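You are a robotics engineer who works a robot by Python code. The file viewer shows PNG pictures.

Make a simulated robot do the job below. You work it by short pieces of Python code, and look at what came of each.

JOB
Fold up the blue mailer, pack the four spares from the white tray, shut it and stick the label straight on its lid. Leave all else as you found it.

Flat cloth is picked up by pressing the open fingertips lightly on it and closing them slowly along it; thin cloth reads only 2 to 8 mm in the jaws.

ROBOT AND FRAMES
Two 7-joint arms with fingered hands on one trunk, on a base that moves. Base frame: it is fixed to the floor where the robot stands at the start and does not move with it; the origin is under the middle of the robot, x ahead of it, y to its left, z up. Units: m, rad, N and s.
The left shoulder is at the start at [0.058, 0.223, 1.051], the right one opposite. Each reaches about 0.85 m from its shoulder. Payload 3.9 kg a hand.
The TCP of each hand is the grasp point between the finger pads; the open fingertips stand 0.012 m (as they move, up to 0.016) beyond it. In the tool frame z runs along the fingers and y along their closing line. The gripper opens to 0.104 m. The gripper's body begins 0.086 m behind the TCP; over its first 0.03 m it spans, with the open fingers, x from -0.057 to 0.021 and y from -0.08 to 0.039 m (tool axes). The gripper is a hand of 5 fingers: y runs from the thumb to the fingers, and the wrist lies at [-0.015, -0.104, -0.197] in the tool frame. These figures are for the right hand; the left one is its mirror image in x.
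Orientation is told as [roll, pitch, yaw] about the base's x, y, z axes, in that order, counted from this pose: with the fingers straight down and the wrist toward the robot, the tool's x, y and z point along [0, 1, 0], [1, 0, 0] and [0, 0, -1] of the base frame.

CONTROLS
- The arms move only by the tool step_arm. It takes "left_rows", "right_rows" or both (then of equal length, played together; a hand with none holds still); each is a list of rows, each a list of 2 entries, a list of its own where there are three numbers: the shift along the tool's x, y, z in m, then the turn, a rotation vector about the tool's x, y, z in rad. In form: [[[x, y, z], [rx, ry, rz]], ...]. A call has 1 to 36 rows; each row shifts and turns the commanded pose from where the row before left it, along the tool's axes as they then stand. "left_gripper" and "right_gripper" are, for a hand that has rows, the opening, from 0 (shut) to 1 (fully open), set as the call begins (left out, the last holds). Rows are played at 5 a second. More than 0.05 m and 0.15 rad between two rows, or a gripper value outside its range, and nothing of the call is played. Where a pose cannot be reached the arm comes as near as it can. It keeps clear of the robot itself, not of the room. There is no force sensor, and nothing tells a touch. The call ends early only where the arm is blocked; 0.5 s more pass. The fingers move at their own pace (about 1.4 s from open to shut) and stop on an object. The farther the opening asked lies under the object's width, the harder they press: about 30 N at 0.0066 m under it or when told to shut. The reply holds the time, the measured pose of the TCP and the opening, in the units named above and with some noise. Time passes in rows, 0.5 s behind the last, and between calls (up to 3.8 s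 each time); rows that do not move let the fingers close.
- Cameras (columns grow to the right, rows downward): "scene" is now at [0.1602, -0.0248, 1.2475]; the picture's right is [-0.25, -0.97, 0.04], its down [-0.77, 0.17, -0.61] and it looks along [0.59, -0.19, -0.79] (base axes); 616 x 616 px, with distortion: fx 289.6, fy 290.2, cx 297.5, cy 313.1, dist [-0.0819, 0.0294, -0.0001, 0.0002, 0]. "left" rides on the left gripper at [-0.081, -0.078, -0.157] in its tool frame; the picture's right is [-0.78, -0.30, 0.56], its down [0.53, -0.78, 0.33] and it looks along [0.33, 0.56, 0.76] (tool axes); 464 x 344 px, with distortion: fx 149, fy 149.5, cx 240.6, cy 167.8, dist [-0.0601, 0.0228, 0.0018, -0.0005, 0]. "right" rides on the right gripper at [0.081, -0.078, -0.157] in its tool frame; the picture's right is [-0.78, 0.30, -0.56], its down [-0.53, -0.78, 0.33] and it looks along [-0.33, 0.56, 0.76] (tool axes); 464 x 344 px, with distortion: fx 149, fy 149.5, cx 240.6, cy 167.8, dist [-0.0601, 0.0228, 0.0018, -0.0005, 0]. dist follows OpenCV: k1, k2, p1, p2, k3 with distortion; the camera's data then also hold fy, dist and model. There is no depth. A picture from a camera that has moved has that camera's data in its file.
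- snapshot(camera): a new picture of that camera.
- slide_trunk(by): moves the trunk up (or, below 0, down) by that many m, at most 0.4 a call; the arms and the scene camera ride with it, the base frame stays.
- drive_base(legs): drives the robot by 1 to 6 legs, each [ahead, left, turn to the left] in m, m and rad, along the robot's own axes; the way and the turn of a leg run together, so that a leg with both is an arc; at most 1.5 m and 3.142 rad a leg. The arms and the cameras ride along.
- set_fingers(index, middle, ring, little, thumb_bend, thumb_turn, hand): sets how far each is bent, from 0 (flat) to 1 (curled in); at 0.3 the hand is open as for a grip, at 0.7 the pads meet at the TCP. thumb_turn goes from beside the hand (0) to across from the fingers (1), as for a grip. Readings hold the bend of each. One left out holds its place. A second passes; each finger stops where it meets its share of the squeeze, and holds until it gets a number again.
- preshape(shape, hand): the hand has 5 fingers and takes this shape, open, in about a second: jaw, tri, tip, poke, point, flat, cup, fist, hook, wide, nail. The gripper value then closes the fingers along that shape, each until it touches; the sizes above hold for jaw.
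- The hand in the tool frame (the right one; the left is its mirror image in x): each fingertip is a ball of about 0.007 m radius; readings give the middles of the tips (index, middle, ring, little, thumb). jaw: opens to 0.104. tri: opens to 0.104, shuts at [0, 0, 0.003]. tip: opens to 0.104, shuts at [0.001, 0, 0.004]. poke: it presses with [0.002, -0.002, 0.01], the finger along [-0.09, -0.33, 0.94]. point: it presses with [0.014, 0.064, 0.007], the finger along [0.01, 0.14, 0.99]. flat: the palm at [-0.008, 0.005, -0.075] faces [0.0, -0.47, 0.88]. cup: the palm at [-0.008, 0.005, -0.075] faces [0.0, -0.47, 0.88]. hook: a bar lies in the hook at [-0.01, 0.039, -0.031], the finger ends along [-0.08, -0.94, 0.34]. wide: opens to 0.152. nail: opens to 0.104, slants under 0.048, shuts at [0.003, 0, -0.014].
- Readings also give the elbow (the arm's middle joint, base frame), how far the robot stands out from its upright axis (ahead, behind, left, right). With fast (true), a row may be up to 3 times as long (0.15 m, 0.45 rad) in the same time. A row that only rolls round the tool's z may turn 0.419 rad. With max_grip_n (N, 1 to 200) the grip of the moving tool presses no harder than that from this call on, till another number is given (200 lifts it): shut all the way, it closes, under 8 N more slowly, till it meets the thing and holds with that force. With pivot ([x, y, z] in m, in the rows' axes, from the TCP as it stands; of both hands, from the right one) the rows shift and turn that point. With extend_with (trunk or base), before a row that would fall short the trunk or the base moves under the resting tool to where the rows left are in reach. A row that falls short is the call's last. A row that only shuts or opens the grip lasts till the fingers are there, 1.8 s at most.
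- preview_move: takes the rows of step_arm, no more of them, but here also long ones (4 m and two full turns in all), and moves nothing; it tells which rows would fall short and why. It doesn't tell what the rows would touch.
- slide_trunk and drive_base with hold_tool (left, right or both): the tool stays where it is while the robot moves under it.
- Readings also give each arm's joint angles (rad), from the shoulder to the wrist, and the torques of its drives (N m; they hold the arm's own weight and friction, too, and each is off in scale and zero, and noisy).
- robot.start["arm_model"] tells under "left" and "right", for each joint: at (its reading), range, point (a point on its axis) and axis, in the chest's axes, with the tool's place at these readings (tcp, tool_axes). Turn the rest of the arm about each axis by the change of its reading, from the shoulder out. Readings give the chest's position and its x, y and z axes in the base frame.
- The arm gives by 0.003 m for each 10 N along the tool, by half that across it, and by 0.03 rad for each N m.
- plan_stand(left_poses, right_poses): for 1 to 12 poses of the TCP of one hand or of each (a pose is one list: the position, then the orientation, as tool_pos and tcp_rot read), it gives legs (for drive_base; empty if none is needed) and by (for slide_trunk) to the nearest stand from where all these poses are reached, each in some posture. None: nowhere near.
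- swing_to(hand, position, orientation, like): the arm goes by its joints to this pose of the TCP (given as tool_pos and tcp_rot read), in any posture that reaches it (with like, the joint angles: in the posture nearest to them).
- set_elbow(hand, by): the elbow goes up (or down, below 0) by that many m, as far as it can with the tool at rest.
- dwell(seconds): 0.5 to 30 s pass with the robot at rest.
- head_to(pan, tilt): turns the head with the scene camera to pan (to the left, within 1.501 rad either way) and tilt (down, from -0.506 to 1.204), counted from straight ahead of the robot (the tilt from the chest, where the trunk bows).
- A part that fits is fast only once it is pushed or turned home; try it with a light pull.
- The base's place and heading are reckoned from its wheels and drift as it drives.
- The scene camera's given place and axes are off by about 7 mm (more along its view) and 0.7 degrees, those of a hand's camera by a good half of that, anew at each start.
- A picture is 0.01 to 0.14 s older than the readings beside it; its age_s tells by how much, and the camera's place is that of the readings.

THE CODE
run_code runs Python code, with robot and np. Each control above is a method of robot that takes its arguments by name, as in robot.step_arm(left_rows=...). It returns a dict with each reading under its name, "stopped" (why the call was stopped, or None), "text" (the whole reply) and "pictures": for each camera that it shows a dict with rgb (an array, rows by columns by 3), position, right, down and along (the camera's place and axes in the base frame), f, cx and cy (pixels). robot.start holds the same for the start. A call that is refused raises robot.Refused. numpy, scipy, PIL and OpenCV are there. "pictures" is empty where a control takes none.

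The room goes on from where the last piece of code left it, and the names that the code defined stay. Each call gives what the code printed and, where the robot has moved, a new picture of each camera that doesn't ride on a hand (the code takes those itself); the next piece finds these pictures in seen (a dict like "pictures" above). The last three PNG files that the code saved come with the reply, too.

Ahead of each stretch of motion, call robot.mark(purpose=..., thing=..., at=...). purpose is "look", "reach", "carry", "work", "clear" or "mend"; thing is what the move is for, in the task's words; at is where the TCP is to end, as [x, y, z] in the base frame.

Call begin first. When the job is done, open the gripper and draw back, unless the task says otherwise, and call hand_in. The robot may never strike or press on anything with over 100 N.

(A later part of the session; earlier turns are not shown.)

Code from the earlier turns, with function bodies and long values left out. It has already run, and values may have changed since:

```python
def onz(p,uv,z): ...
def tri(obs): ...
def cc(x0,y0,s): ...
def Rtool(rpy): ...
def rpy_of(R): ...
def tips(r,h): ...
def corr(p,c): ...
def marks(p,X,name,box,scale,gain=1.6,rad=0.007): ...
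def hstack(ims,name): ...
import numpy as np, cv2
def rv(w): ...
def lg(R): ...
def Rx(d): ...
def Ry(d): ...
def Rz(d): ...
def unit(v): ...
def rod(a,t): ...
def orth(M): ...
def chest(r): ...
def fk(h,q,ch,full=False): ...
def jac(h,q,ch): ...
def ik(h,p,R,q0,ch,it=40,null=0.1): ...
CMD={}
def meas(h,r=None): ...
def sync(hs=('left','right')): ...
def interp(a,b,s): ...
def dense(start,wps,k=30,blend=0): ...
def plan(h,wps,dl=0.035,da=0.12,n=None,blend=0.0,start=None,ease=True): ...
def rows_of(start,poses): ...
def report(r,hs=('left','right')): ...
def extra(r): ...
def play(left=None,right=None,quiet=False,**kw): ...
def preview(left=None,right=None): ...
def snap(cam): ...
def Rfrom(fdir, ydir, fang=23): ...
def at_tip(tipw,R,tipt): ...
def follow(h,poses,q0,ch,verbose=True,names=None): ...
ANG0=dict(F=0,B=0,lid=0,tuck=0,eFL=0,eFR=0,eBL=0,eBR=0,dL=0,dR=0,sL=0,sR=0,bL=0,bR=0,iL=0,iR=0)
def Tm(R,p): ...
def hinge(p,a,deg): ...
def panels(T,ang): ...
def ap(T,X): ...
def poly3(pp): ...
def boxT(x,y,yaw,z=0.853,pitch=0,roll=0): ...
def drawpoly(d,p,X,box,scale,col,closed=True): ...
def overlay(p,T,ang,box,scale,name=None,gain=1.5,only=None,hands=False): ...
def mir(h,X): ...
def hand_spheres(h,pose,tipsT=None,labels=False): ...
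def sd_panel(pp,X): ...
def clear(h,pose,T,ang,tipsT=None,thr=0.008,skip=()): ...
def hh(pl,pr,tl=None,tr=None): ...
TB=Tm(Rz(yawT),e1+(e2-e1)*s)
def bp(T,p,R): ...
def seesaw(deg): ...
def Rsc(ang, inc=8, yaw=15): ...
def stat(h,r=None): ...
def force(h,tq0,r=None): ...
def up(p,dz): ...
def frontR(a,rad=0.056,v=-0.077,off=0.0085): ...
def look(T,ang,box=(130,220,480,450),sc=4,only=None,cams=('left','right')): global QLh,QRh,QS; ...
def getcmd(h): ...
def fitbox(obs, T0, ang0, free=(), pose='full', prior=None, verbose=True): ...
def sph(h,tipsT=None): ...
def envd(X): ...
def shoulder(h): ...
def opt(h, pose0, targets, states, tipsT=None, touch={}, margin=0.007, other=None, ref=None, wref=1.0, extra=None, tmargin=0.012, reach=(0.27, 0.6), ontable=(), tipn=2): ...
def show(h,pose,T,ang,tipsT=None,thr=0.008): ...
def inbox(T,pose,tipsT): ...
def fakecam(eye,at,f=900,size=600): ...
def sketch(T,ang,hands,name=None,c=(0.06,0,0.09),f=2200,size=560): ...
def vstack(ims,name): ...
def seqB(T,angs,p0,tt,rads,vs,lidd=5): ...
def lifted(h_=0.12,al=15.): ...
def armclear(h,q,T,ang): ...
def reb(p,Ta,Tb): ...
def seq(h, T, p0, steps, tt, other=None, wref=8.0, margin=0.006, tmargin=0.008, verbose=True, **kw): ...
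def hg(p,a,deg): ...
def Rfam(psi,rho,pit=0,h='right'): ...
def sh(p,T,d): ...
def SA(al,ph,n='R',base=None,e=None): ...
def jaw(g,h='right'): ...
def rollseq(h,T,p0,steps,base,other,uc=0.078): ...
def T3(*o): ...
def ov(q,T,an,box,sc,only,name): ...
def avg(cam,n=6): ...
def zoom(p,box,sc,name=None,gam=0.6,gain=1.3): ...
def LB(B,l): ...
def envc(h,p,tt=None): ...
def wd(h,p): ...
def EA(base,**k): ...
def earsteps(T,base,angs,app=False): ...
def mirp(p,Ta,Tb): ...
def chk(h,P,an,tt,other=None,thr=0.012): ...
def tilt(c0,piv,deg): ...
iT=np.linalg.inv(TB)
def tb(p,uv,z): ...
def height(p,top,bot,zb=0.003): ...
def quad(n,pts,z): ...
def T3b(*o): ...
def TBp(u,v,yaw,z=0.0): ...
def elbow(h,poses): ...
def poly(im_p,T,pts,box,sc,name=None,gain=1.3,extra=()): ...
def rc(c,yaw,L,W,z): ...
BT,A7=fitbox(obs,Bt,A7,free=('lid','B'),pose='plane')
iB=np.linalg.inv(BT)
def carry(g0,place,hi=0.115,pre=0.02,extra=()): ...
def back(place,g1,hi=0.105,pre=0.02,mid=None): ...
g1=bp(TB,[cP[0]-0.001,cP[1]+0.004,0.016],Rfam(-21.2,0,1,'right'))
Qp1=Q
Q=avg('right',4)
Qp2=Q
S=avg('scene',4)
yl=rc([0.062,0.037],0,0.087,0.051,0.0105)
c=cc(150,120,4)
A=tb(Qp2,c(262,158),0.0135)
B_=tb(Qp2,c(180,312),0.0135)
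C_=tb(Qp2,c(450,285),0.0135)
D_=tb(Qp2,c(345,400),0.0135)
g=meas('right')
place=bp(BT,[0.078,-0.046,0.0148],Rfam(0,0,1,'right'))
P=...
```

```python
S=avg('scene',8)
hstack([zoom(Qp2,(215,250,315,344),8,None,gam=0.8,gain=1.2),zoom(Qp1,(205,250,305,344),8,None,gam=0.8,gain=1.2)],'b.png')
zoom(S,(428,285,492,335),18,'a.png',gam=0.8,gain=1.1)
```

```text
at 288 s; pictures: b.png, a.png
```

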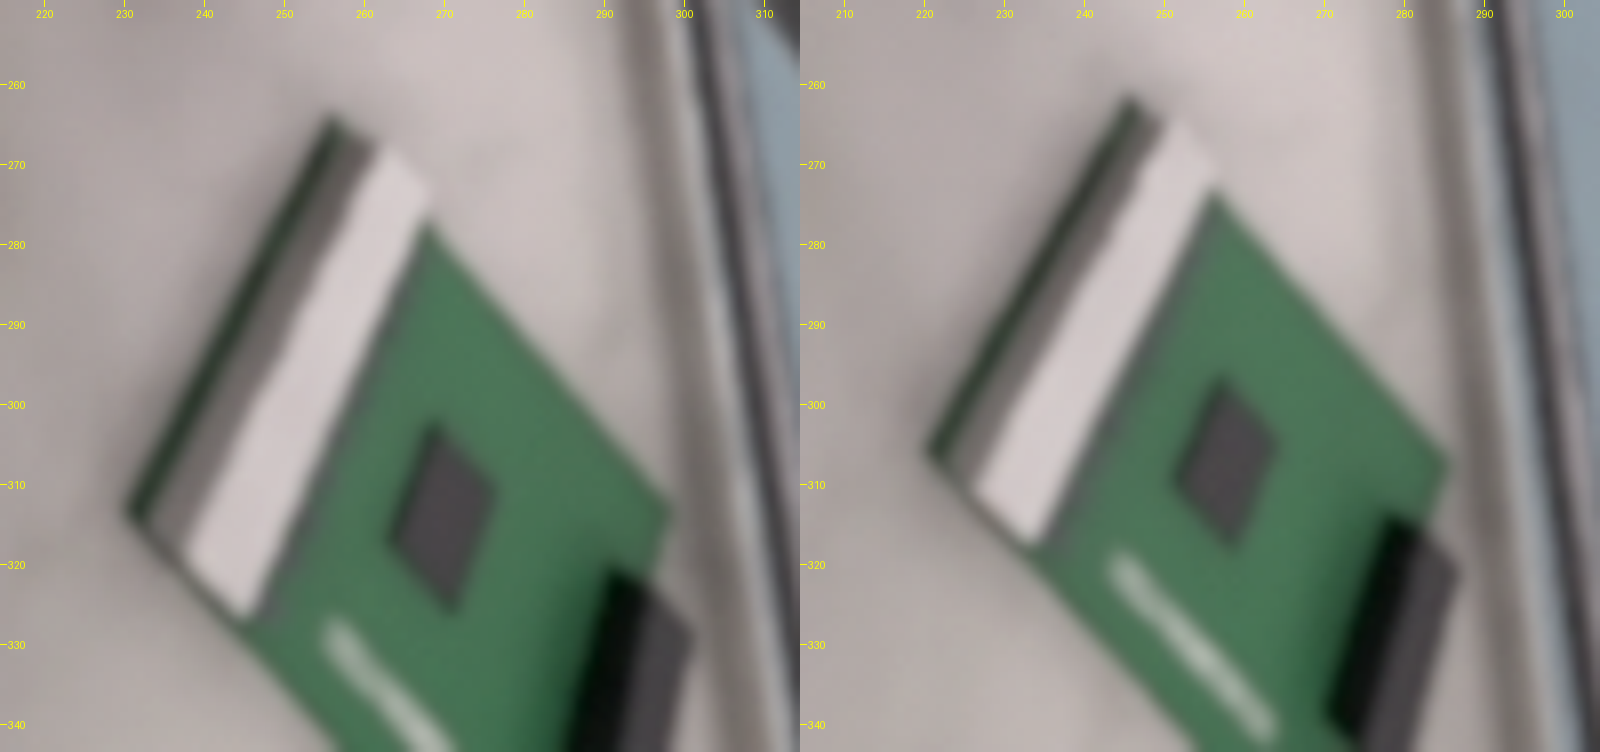

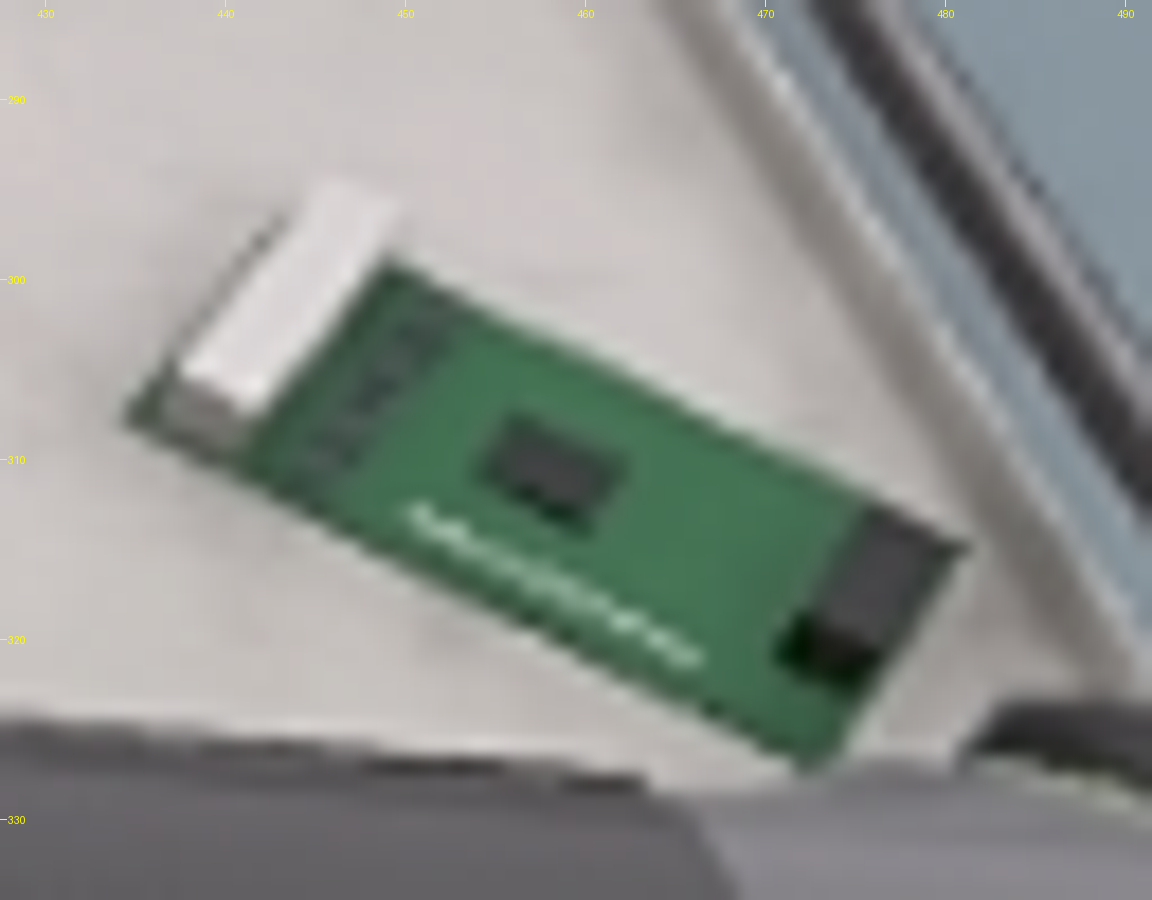

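```python
s=cc(428,285,18);q2=cc(215,250,8);q1=cc(205-100,250,8)
pts={'c_nl':((178,370),(183,553),(970,490)),'c_nr':((250,407),(245,625),(1033,547)),'c_fl':((328,175),(385,138),(1177,115)),'c_fr':((405,205),(437,188),(1222,160)),
'b_nl':((120,412),(125,512),(922,452)),'b_fr':((972,545),(673,510),(1452,462)),'chip1':((515,408),(435,420),(1222,372)),'chip3':((590,515),(455,615),(1235,552))}
PC={}
for k,(a,b_,c_) in pts.items():
    X,e=tri([(S,s(*a)),(Qp2,q2(*b_)),(Qp1,q1(*c_))]);PC[k]=ap(iT,X);print(k,PC[k].round(4),np.round(e,4))
print(tb(Qp2,q2(333,112),0.005),tb(Qp1,q1(1130,92),0.005),tb(Qp2,q2(125,512),0.005),tb(Qp2,q2(673,510),0.005))
```

```text
c_nl [ 0.3583 -0.3886  0.0137] [[-0.3  0.1]
 [-0.2 -0.1]
 [ 0.8  0.2]]
c_nr [ 0.3506 -0.3966  0.015 ] [[ 0.2 -0.1]
 [-0.4 -0.7]
 [-0.2  0.6]]
c_fl [ 0.3983 -0.4256  0.0133] [[ 0.1 -0.1]
 [-0.3 -0.4]
 [ 0.   0.4]]
c_fr [ 0.391  -0.4337  0.0147] [[ 0.3 -0.2]
 [-0.7 -0.5]
 [ 0.1  0.5]]
b_nl [ 0.3602 -0.3854  0.0044] [[ 0.  -0. ]
 [-0.5 -0.4]
 [ 0.3  0.4]]
b_fr [ 0.3355 -0.4941  0.004 ] [[-0.1  0.1]
 [-0.2 -0.5]
 [ 0.4  0.5]]
chip1 [ 0.3593 -0.4393  0.0059] [[-0.1  0. ]
 [-0.1 -0.7]
 [ 0.3  0.6]]
chip3 [ 0.3374 -0.4398  0.0072] [[-0.4  0.2]
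 [ 0.1 -0.4]
 [ 0.6  0.4]]
[ 0.4006 -0.423   0.005 ] [ 0.4015 -0.4222  0.005 ] [ 0.36   -0.3857  0.005 ] [ 0.3355 -0.493   0.005 ]
at 288 s; pictures: none, as the robot has not moved
```

```python
cC=np.array([0.3746,-0.4111]);dd=np.array([np.cos(np.radians(47.3)),np.sin(np.radians(47.3))])
g1=bp(TB,[*(cC+0.0025*dd),0.0148],Rfam(-42.7,0,0,'right'))
mid=[bp(BT,[0.075,-0.22,0.115],Rfam(-15,0,0,'right'))]
Pb=back(CMD['right'],g1,hi=0.115,mid=mid);Pb=[Pb[0]]+Pb
chk('right',Pb,A7,jaw(0.72,'right'),thr=0.02)
rr=preview(right=Pb+[g1])
```

```text
[ 0.078 -0.046  0.015] [-0. -1.  0.] 0.368 base:f1 5 bR:p3 15 iR:p3 15 table:f1 6 env 0.006 
[ 0.078 -0.046  0.015] [-0. -1.  0.] 0.368 base:f1 5 bR:p3 15 iR:p3 15 table:f1 6 env 0.006 
[ 0.078 -0.046  0.037] [-0. -1. -0.] 0.365 bR:f3 16 iR:f3 17 env 0.029 
[ 0.078 -0.046  0.077] [ 0. -1. -0.] 0.361  env 0.069 
[ 0.078 -0.065  0.111] [ 0. -1. -2.] 0.355  env 0.102 
[ 0.077 -0.105  0.115] [ 0. -1. -5.] 0.342  env 0.106 
[ 0.076 -0.145  0.115] [ 0. -0. -9.] 0.332  env 0.106 
[ 0.076 -0.185  0.115] [  0.  -0. -12.] 0.326  env 0.106 
[ 0.086 -0.224  0.112] [  0.  -0. -16.] 0.334  env 0.084 
[ 0.11  -0.255  0.105] [  0.   0. -21.] 0.359  env 0.069 
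[ 0.139 -0.283  0.098] [  0.   0. -26.] 0.39  env 0.06 
[ 0.167 -0.311  0.09 ] [  0.   0. -31.] 0.423  env 0.053 
[ 0.195 -0.339  0.082] [  0.   0. -36.] 0.457  env 0.045 
[ 0.223 -0.366  0.074] [  0.   0. -41.] 0.493  env 0.037 
[ 0.246 -0.389  0.051] [  0.   0. -45.] 0.524  env 0.014 
[ 0.246 -0.389  0.033] [  0.   0. -45.] 0.525  env -0.004 
every row is in reach
right fingertips at the last pose, as now bent (base frame): [[0.922, -0.551, 0.862], [0.913, -0.565, 0.862], [0.9, -0.575, 0.866], [0.89, -0.589, 0.878], [0.864, -0.516, 0.863]]
at 288 s; pictures: scene
```

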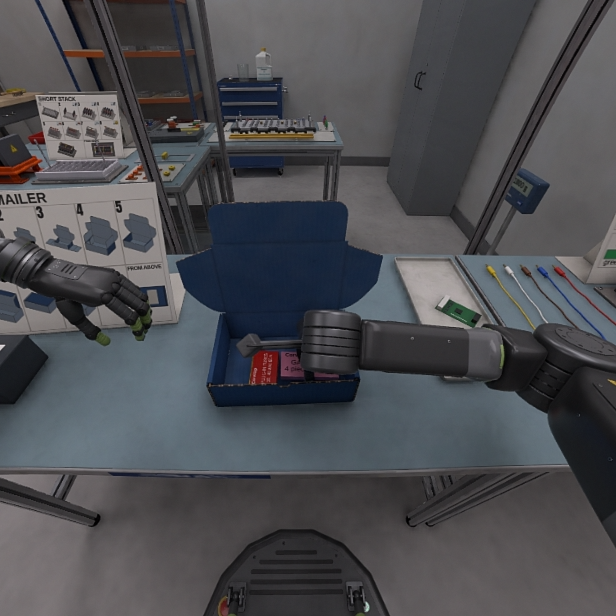

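```python
robot.mark(purpose='reach',thing='circuit board spare',at=[float(x) for x in g1[0]])
r=play(right=Pb,right_gripper=0.72)
stat('right')
Q=avg('right',4)
tp=[g1[0]+g1[1]@t for t in jaw(0.72,'right')]
poly(Q,TB,[np.array([PC[k] for k in('c_nl','c_nr','c_fr','c_fl')])],(170,120,330,280),6,'b.png',extra=tp)
```

```text
right pos [ 0.89   -0.5394  0.8865] err mm [-2.5 -2.   0.2] rot err [0.003 0.002 0.005] w 0.0765 q [1.332, 0.763, -1.215, 1.335, 0.709, -1.454, 1.278]
right err [-2.5 -2.   0.2] tips z [0.8753 0.8753 0.8778 0.8929 0.8765] bend [0.41, 0.41, 0.41, 0.41, 0.41, 0.99] tq [17.46, 2.38, 6.03, 1.67, -0.86, 0.25, 0.04]
at 293 s; pictures: scene, b.png
```

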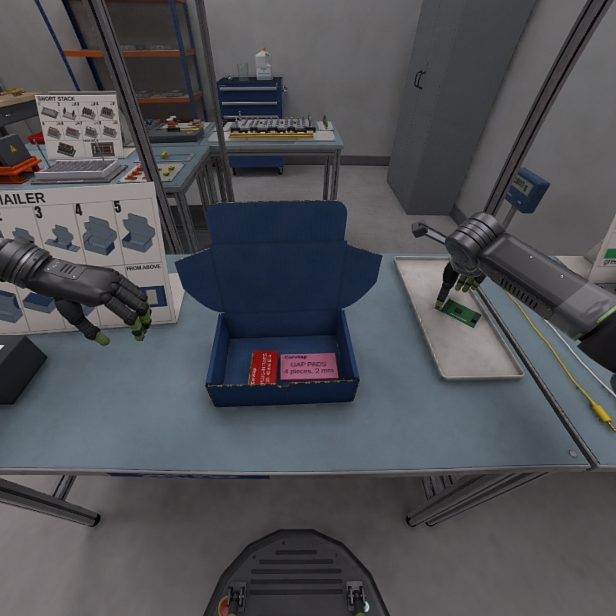

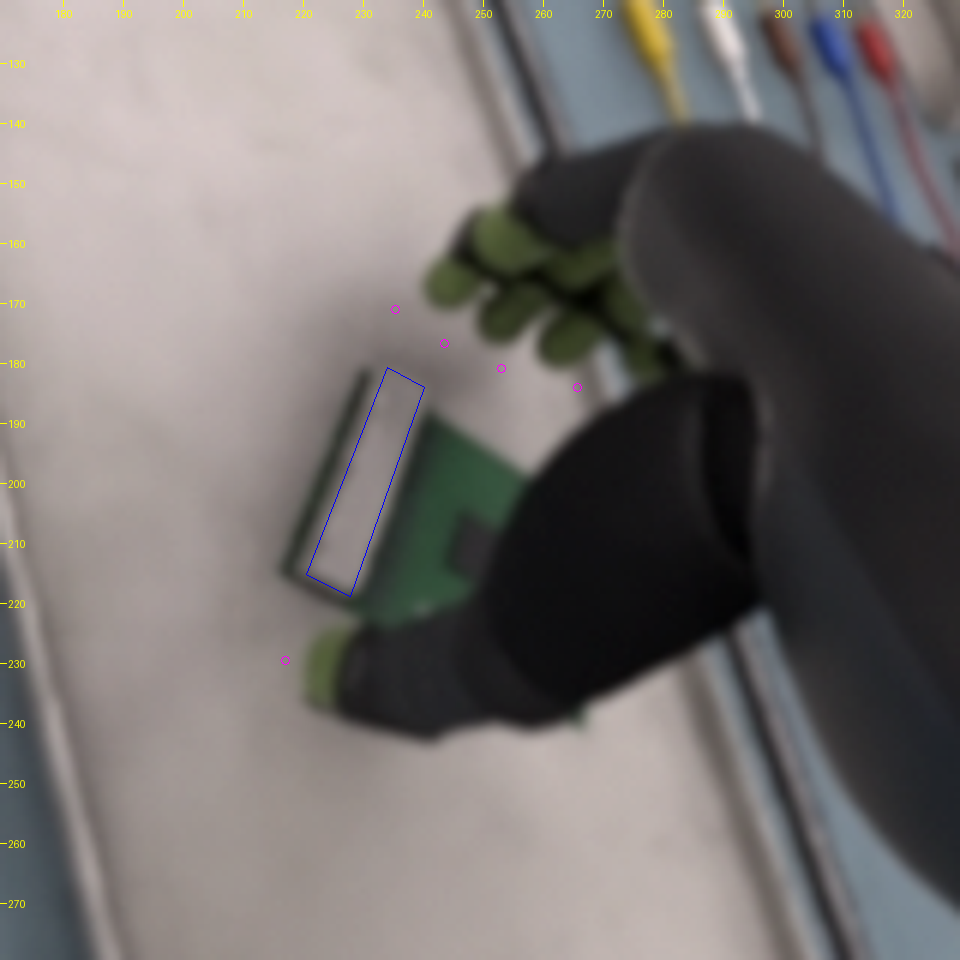

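```python
r=play(right=plan('right',[g1],dl=0.011))
g=meas('right');e=g1[1].T@(g[0]-g1[0]);print('tool err',e.round(4))
g2=g1
if abs(e[0])>0.0015: g2=(g1[0]-g1[1][:,0]*e[0],g1[1])
r=play(right=[g2],right_gripper=0.0,max_grip_n=12)
stat('right');print(r['right_fingertips'])
Q=avg('right',4)
poly(Q,TB,[np.array([PC[k] for k in('c_nl','c_nr','c_fr','c_fl')])],(170,120,330,280),6,'b.png')
```

```text
right pos [ 0.8921 -0.5388  0.8674] err mm [-0.4 -1.4  1.1] rot err [0.001 0.002 0.006] w 0.0765 q [1.314, 0.756, -1.25, 1.314, 0.702, -1.408, 1.304]
tool err [-0.0014  0.0005 -0.0011]
right pos [ 0.8921 -0.5386  0.8673] err mm [-0.4 -1.2  1. ] rot err [0.002 0.001 0.005] w 0.0492 q [1.312, 0.756, -1.25, 1.316, 0.7, -1.408, 1.306]
right err [-0.4 -1.2  1. ] tips z [0.8562 0.8561 0.8594 0.8721 0.8579] bend [0.53, 0.53, 0.56, 0.56, 0.5, 1.0] tq [17.5, 2.17, 6.23, 1.49, -0.81, 0.17, 0.03]
[[0.0057, 0.0292, 0.004], [-0.0113, 0.0288, 0.0041], [-0.0279, 0.0253, 0.0008], [-0.0419, 0.0265, -0.0119], [0.0003, -0.036, 0.0025]]
at 295 s; pictures: scene, b.png
```

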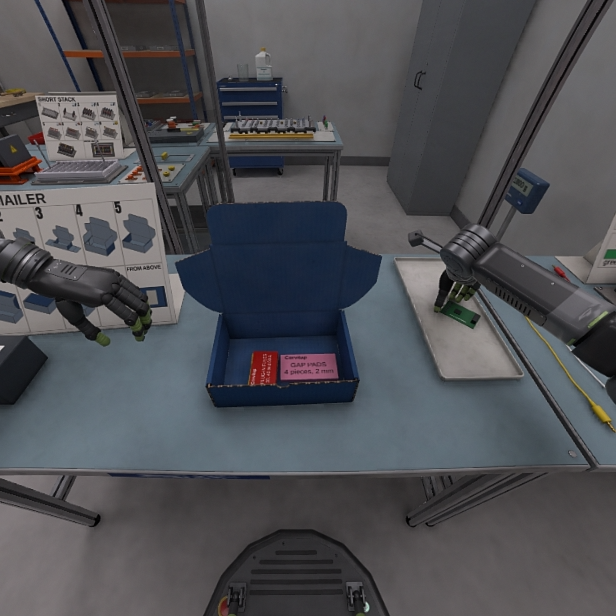

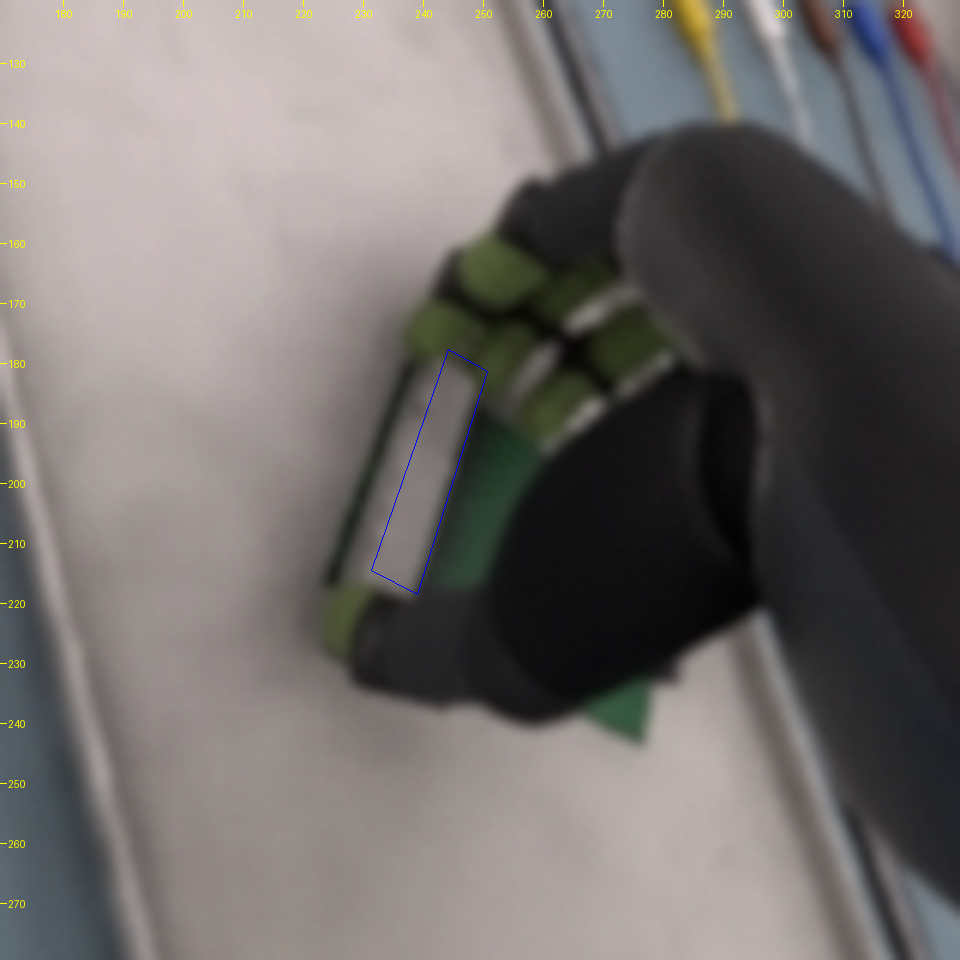

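```python
S=avg('scene',4)
poly(S,BT,[rc([0.078,-0.05],90,0.109,0.058,0.0135)],(240,330,360,400),9,'a.png')
place=bp(BT,[0.081,-0.009,0.027],Rfam(0,0,0,'right'))
P=carry(CMD['right'],place,hi=0.13,extra=[bp(BT,[0.13,-0.30,0.11],Rfam(-25,0,0,'right')),bp(BT,[0.08,-0.19,0.128],Rfam(-8,0,0,'right'))])
chk('right',P,A7,jaw(0.5,'right'),thr=0.02)
robot.mark(purpose='carry',thing='circuit board spare',at=[float(x) for x in place[0]])
r=play(right=P[:3])
stat('right');print(r['right_fingertips'])
Q=avg('right',3)
zoom(Q,(170,120,330,280),6,'b.png')
```

```text
[ 0.246 -0.389  0.034] [  0.   0. -45.] 0.524  env -0.004 
[ 0.232 -0.378  0.065] [  0.   0. -43.] 0.504  env 0.028 
[ 0.205 -0.357  0.08 ] [  0.   0. -38.] 0.47  env 0.043 
[ 0.176 -0.336  0.091] [  0.   0. -33.] 0.436  env 0.054 
[ 0.149 -0.313  0.102] [  0.   0. -28.] 0.403  env 0.065 
[ 0.125 -0.285  0.112] [  0.   0. -23.] 0.376  env 0.074 
[ 0.108 -0.253  0.118] [  0.   0. -18.] 0.356  env 0.083 
[ 0.093 -0.219  0.123] [  0.   0. -12.] 0.341  env 0.099 
[ 0.083 -0.183  0.127] [ 0.  0. -8.] 0.333  env 0.118 
[ 0.08  -0.146  0.128] [ 0.  0. -6.] 0.337  env 0.119 
[ 0.08  -0.108  0.129] [ 0.  0. -4.] 0.347  env 0.12 
[ 0.081 -0.071  0.129] [ 0.  0. -3.] 0.36  env 0.12 
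[ 0.081 -0.033  0.128] [ 0.  0. -1.] 0.375  env 0.118 
[ 0.081 -0.01   0.101] [ 0.  0. -0.] 0.385  env 0.092 
[ 0.081 -0.009  0.064] [ 0.  0. -0.] 0.385  env 0.055 
[ 0.081 -0.009  0.047] [ 0.  0. -0.] 0.387  env 0.038 
[ 0.081 -0.009  0.037] [0. 0. 0.] 0.388  env 0.028 
[ 0.081 -0.009  0.027] [0. 0. 0.] 0.389 base:f1 16 table:f1 18 env 0.018 
right pos [ 0.8456 -0.5154  0.9349] err mm [-0.4 -2.   1.8] rot err [-0.001 -0.002 -0.001] w 0.0385 q [1.365, 0.859, -1.187, 1.607, 0.771, -1.566, 1.267]
right err [-0.4 -2.   1.8] tips z [0.924  0.9249 0.9281 0.9396 0.9245] bend [0.54, 0.59, 0.61, 0.62, 0.55, 1.0] tq [16.69, 1.71, 6.41, 0.97, -0.73, 0.25, -0.02]
[[0.0077, 0.0274, 0.004], [-0.0126, 0.023, 0.003], [-0.0265, 0.019, -0.0002], [-0.0419, 0.02, -0.0117], [-0.0011, -0.0292, 0.0033]]
at 296 s; pictures: scene, a.png, b.png
```

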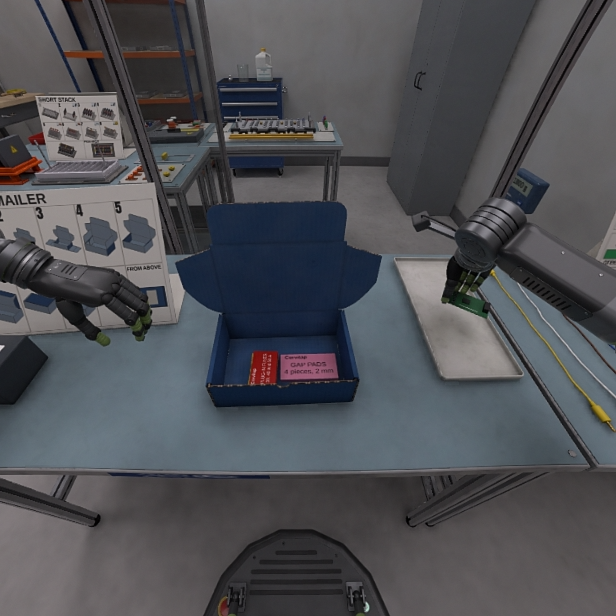

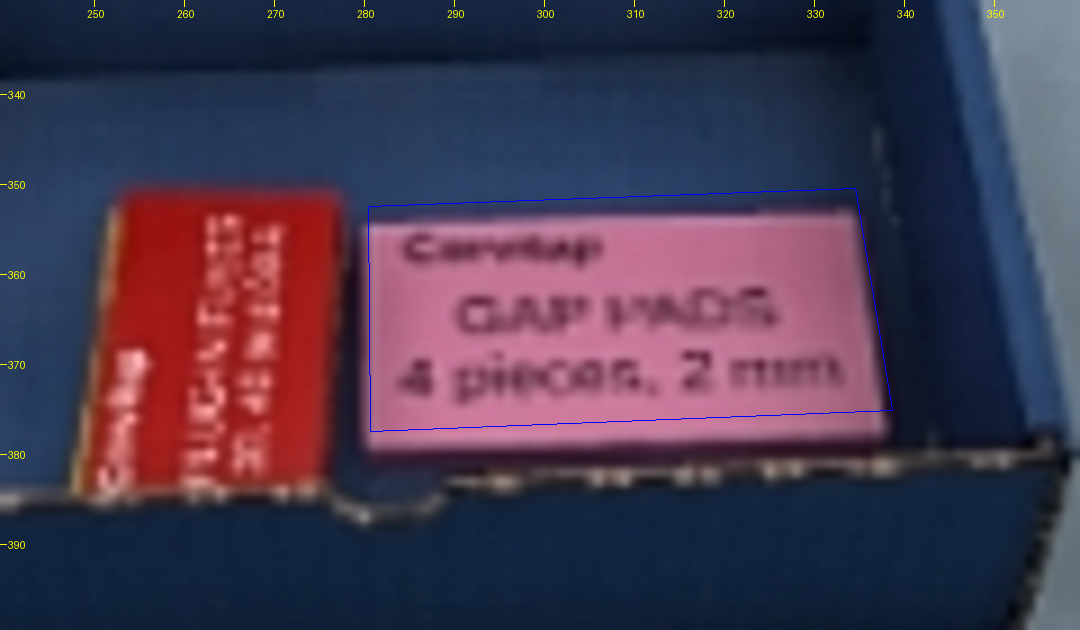

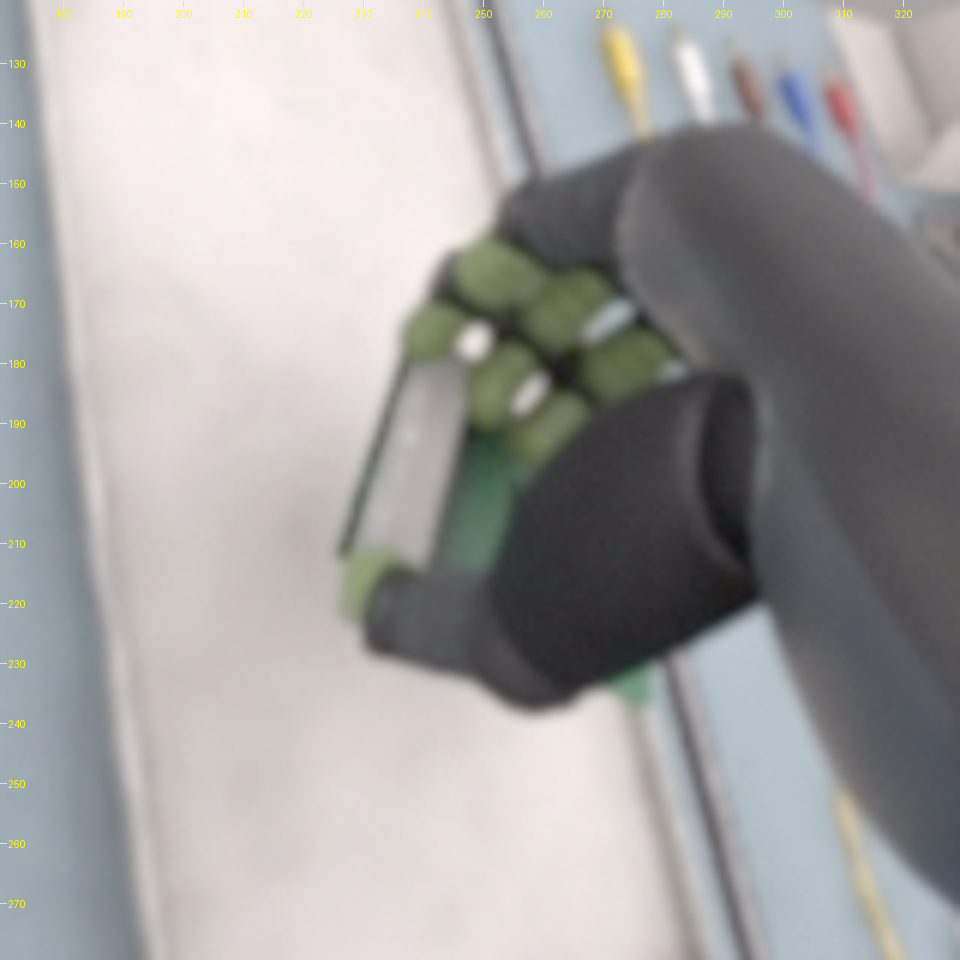

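```python
place=bp(BT,[0.075,-0.009,0.029],Rfam(0,0,0,'right'))
top=bp(BT,[0.075,-0.009,0.13],Rfam(0,0,0,'right'))
P=plan('right',[bp(BT,[0.13,-0.30,0.112],Rfam(-25,0,0,'right')),bp(BT,[0.078,-0.19,0.13],Rfam(-8,0,0,'right')),top,up(place,0.02)],dl=0.04,blend=0.035)+plan('right',[place],dl=0.011,start=up(place,0.02))
print([ap(iB,p[0]).round(3) for p in P[-7:]])
r=play(right=P)
stat('right');print(r['right_fingertips'])
look(BT,A7)
```

```text
[array([ 0.076, -0.076,  0.13 ]), array([ 0.075, -0.037,  0.13 ]), array([ 0.075, -0.01 ,  0.106]), array([ 0.075, -0.009,  0.067]), array([ 0.075, -0.009,  0.049]), array([ 0.075, -0.009,  0.039]), array([ 0.075, -0.009,  0.029])]
right pos [ 0.6577 -0.1941  0.8821] err mm [ 1.  -0.4 -0.2] rot err [ 0.002  0.    -0.001] w 0.0358 q [1.386, 0.326, -1.492, 1.965, 0.698, -1.644, 1.527]
right err [ 1.  -0.4 -0.2] tips z [0.8711 0.8708 0.8752 0.8867 0.8723] bend [0.53, 0.58, 0.61, 0.62, 0.55, 1.0] tq [15.52, -0.26, 6.74, 1.19, -0.85, 0.05, -0.03]
[[0.0077, 0.0274, 0.004], [-0.0108, 0.0221, 0.0043], [-0.0265, 0.019, -0.0002], [-0.0419, 0.02, -0.0117], [-0.0002, -0.0289, 0.0028]]
at 301 s; pictures: scene, a.png, b.png
```

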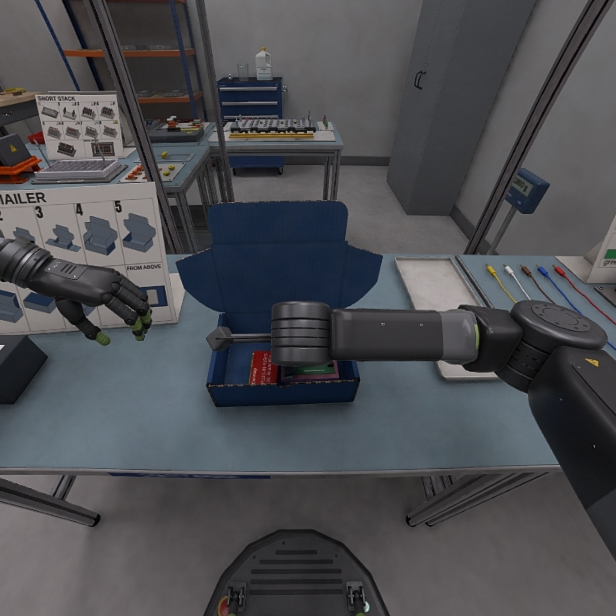

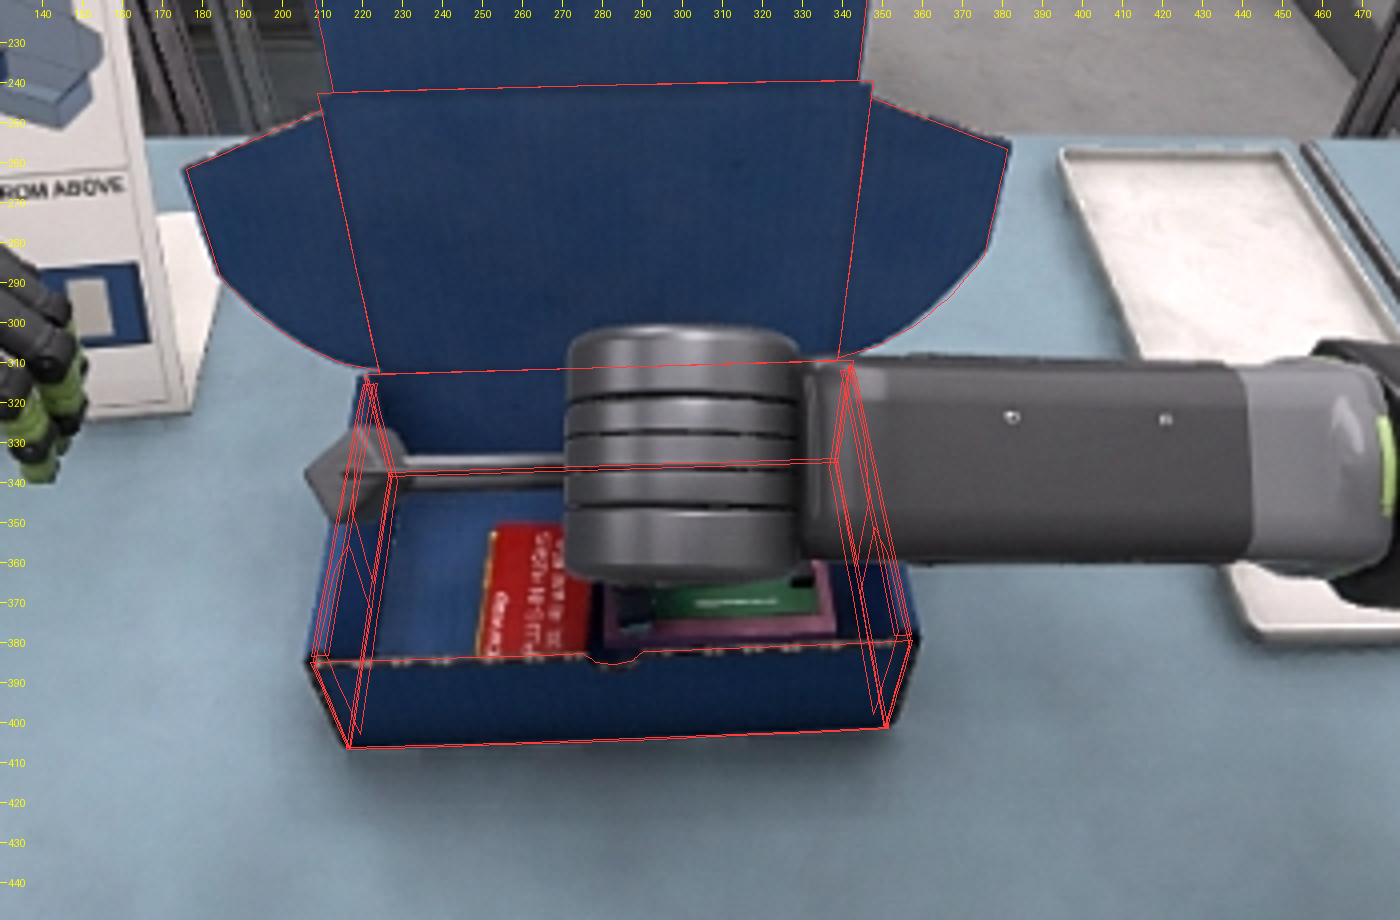

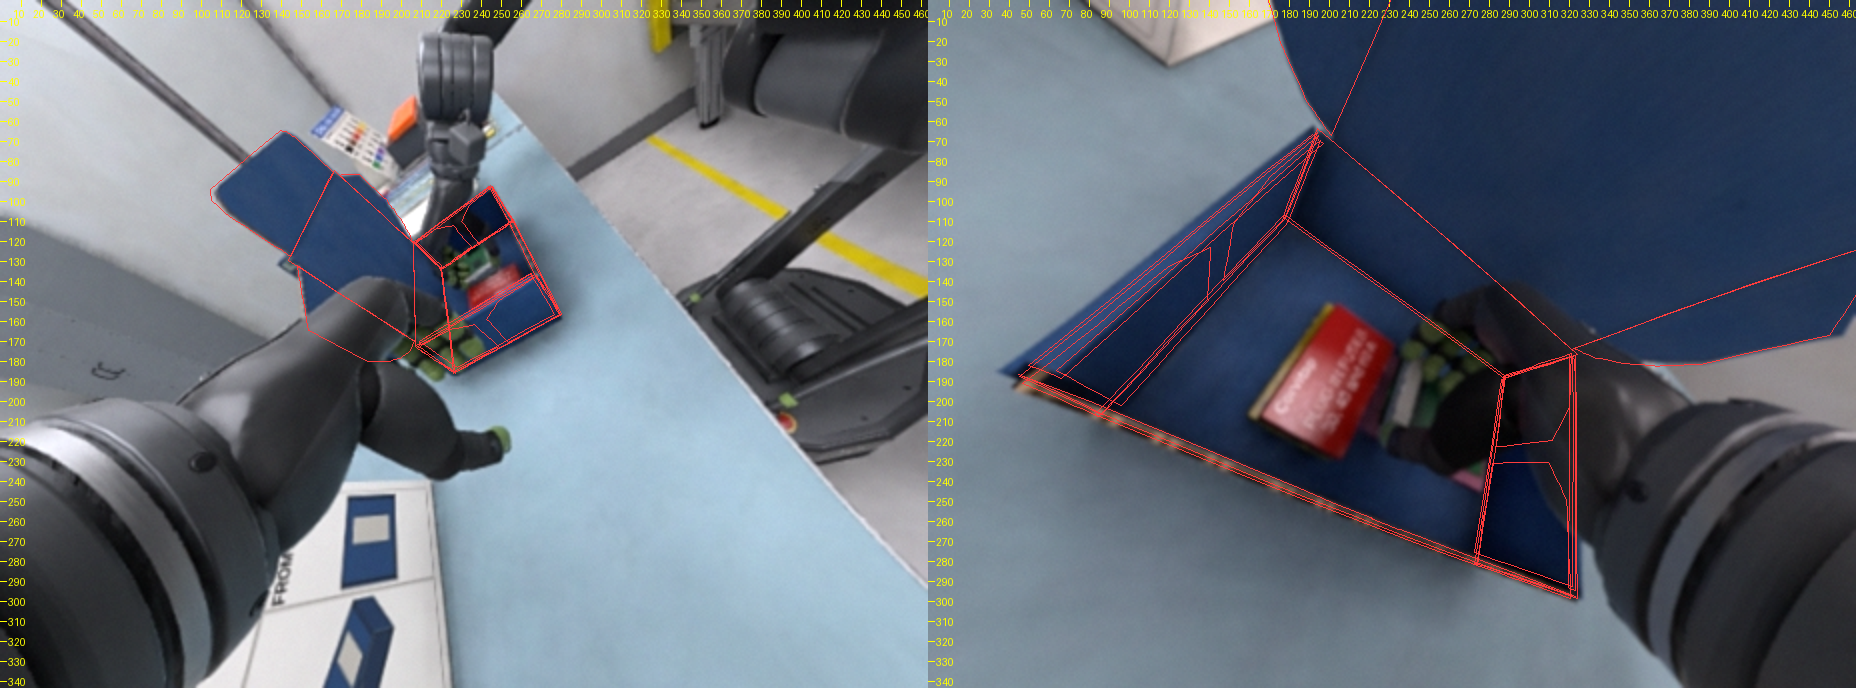

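```python
pn=panels(BT,A7)
print(pn.keys());print(pn['dR'][1:]);print(pn['tuck'][1:]);print(ANG0)
def PT(an,k,uvw,T=None): return ap(panels(BT if T is None else T,an)[k][0],uvw)
for t in (0,50,100): print(ap(iB,PT(EA(A7,tuck=t),'tuck',[0.458,0,0])).round(3),ap(iB,PT(EA(A7,dR=t),'dR',[0.34,-0.1765,0])).round(3))
QS=avg('scene',4)
overlay(QS,BT,A7,(160,185,400,330),5,'a.png')
```

```text
dict_keys(['base', 'F', 'B', 'lid', 'tuck', 'eFL', 'eBL', 'dL', 'sL', 'bL', 'iL', 'eFR', 'eBR', 'dR', 'sR', 'bR', 'iR'])
([(0.238, -0.1135), (0.244, -0.131), (0.258, -0.15), (0.27599999999999997, -0.165), (0.299, -0.1765), (0.356, -0.1765), (0.382, -0.1135)],)
([(0.39, -0.107), (0.442, -0.107), (0.453, -0.102), (0.458, -0.091), (0.458, 0.091), (0.453, 0.102), (0.442, 0.107), (0.39, 0.107)],)
{'F': 0, 'B': 0, 'lid': 0, 'tuck': 0, 'eFL': 0, 'eFR': 0, 'eBL': 0, 'eBR': 0, 'dL': 0, 'dR': 0, 'sL': 0, 'sR': 0, 'bL': 0, 'bR': 0, 'iL': 0, 'iR': 0}
[0.173 0.    0.296] [ 0.166 -0.176  0.178]
[0.12  0.    0.274] [ 0.119 -0.153  0.181]
[0.103 0.    0.219] [ 0.106 -0.101  0.182]
at 301 s; pictures: a.png
```

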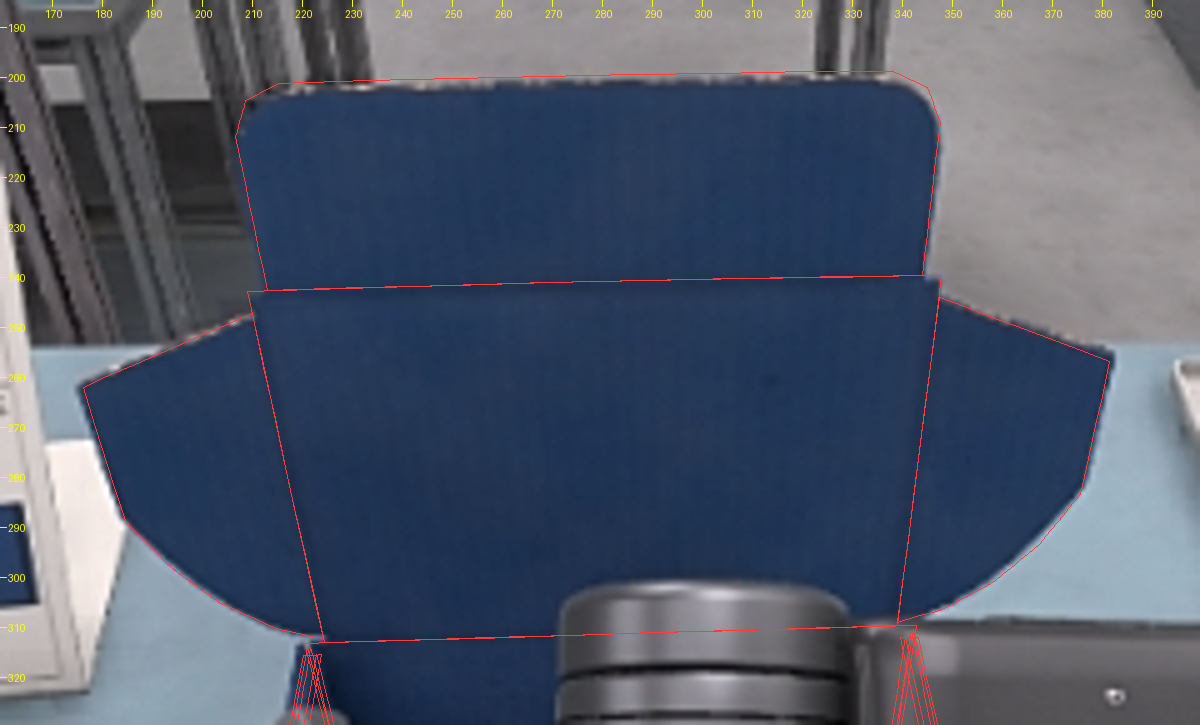

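```python
VT=-0.02
def tuckpose(th,ta,pit,ell=0.052,v=VT,base=None,T=None):
    T=BT if T is None else T
    an=EA(base or A7,lid=(base or A7)['lid']+th,tuck=ta)
    R=T[:3,:3]@Rfam(0,0,pit,'right')
    return at_tip(PT(an,'tuck',[0.39+ell,v,0],T),R,np.array([0,0,0.0035])),an
gA,_=tuckpose(0,0,20)
pre=(gA[0]-gA[1][:,2]*0.04,gA[1])
pl=CMD['right']
PA0=[pl,pl]+plan('right',[bp(BT,[0.075,-0.009,0.10],Rfam(0,0,0,'right')),bp(BT,[0.075,-0.015,0.24],Rfam(0,0,14,'right')),bp(BT,[0.10,VT,0.315],Rfam(0,0,20,'right')),pre],dl=0.04,blend=0.03)
chk('right',PA0+[gA],A7,jaw(0.66,'right'),other=(CMD['left'],jaw(0.45,'left')),thr=0.025)
arc=[]
for ta in np.linspace(0,100,11)[1:]:
    th=9*min(1,ta/45);pit=20+70*(ta/100)**1.1
    p,an=tuckpose(th,ta,pit);arc.append(p)
    print(round(ta),round(pit),ap(iB,p[0]).round(3),wd('right',p),show('right',p,BT,an,jaw(0.0,'right'),thr=0.02))
rr=preview(right=PA0+[gA]+arc)
```

```text
[ 0.075 -0.009  0.029] [0. 0. 0.] 0.383 base:f1 18 F:t 20 table:f1 20 env 0.02 ('f0', 'cam', 126)
[ 0.075 -0.009  0.029] [0. 0. 0.] 0.383 base:f1 18 F:t 20 table:f1 20 env 0.02 ('f0', 'cam', 126)
[ 0.075 -0.009  0.05 ] [ 0.  0. -0.] 0.38 F:t 22 env 0.041 ('f0', 'cam', 130)
[ 0.075 -0.009  0.088] [-0. -0.  0.] 0.378  env 0.079 ('f0', 'cam', 143)
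[ 0.075 -0.01   0.126] [ 0. -3. -0.] 0.372  env 0.116 ('p0', 'cam', 162)
[ 0.075 -0.012  0.163] [ 0. -6. -0.] 0.365  env 0.151 ('palm', 'cam', 182)
[ 0.075 -0.013  0.201] [ -0. -10.   0.] 0.361  env 0.186 ('palm', 'cam', 203)
[ 0.077 -0.015  0.239] [ -0. -14.   0.] 0.362  env 0.222 ('palm', 'cam', 225)
[ 0.087 -0.017  0.275] [  0. -17.  -0.] 0.371  env 0.231 ('f0', 't', 237)
[ 0.105 -0.019  0.308] [  0. -19.  -0.] 0.389  env 0.232 ('f0', 't', 250)
[ 0.14  -0.02   0.319] [  0. -20.  -0.] 0.419  env 0.232 ('f2', 't', 256)
[ 0.157 -0.02   0.321] [ -0. -20.   0.] 0.433  env 0.232 ('f2', 't', 258)
[ 0.171 -0.02   0.284] [ -0. -20.  -0.] 0.429  env 0.211 ('palm', 'cam', 229)
10 26 [ 0.154 -0.02   0.283] 0.399 tuck:f3 -4
20 32 [ 0.138 -0.02   0.279] 0.367 tuck:f3 -2
30 39 [ 0.123 -0.02   0.274] 0.338 tuck:f0 -2
40 46 [ 0.109 -0.02   0.266] 0.314 tuck:f0 -2
50 53 [ 0.1   -0.02   0.258] 0.299 tuck:f0 -2
60 60 [ 0.095 -0.02   0.249] 0.294 tuck:f0 -2
70 67 [ 0.092 -0.02   0.24 ] 0.298 tuck:f0 -2
80 75 [ 0.091 -0.02   0.231] 0.311 tuck:f1 -2
90 82 [ 0.091 -0.02   0.221] 0.331 tuck:f0 -2
100 90 [ 0.093 -0.02   0.212] 0.358 tuck:f0 -2
every row is in reach
right fingertips at the last pose, as now bent (base frame): [[0.68, -0.194, 1.093], [0.683, -0.211, 1.087], [0.682, -0.228, 1.084], [0.673, -0.245, 1.085], [0.68, -0.201, 1.036]]
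at 301 s; pictures: scene
```

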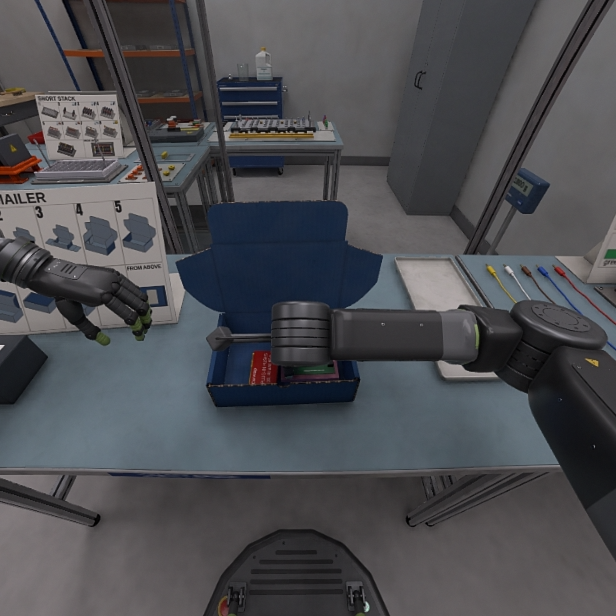

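```python
robot.mark(purpose='reach',thing="mailer's tuck flap",at=[float(x) for x in gA[0]])
r=play(right=PA0,right_gripper=0.66)
stat('right')
look(BT,A7,box=(130,170,480,450),sc=4)
```

```text
right pos [ 0.7403 -0.1909  1.1747] err mm [ 1.  -0.9  0.3] rot err [-0.006  0.002 -0.001] w 0.0698 q [1.963, 0.323, -1.353, 1.759, 0.956, -1.63, 1.314]
right err [ 1.  -0.9  0.3] tips z [1.1794 1.1771 1.1826 1.1952 1.1507] bend [0.42, 0.44, 0.44, 0.43, 0.42, 0.99] tq [15.7, 0.99, 6.34, -1.88, -1.22, 0.23, 0.04]
at 305 s; pictures: scene, a.png, b.png
```

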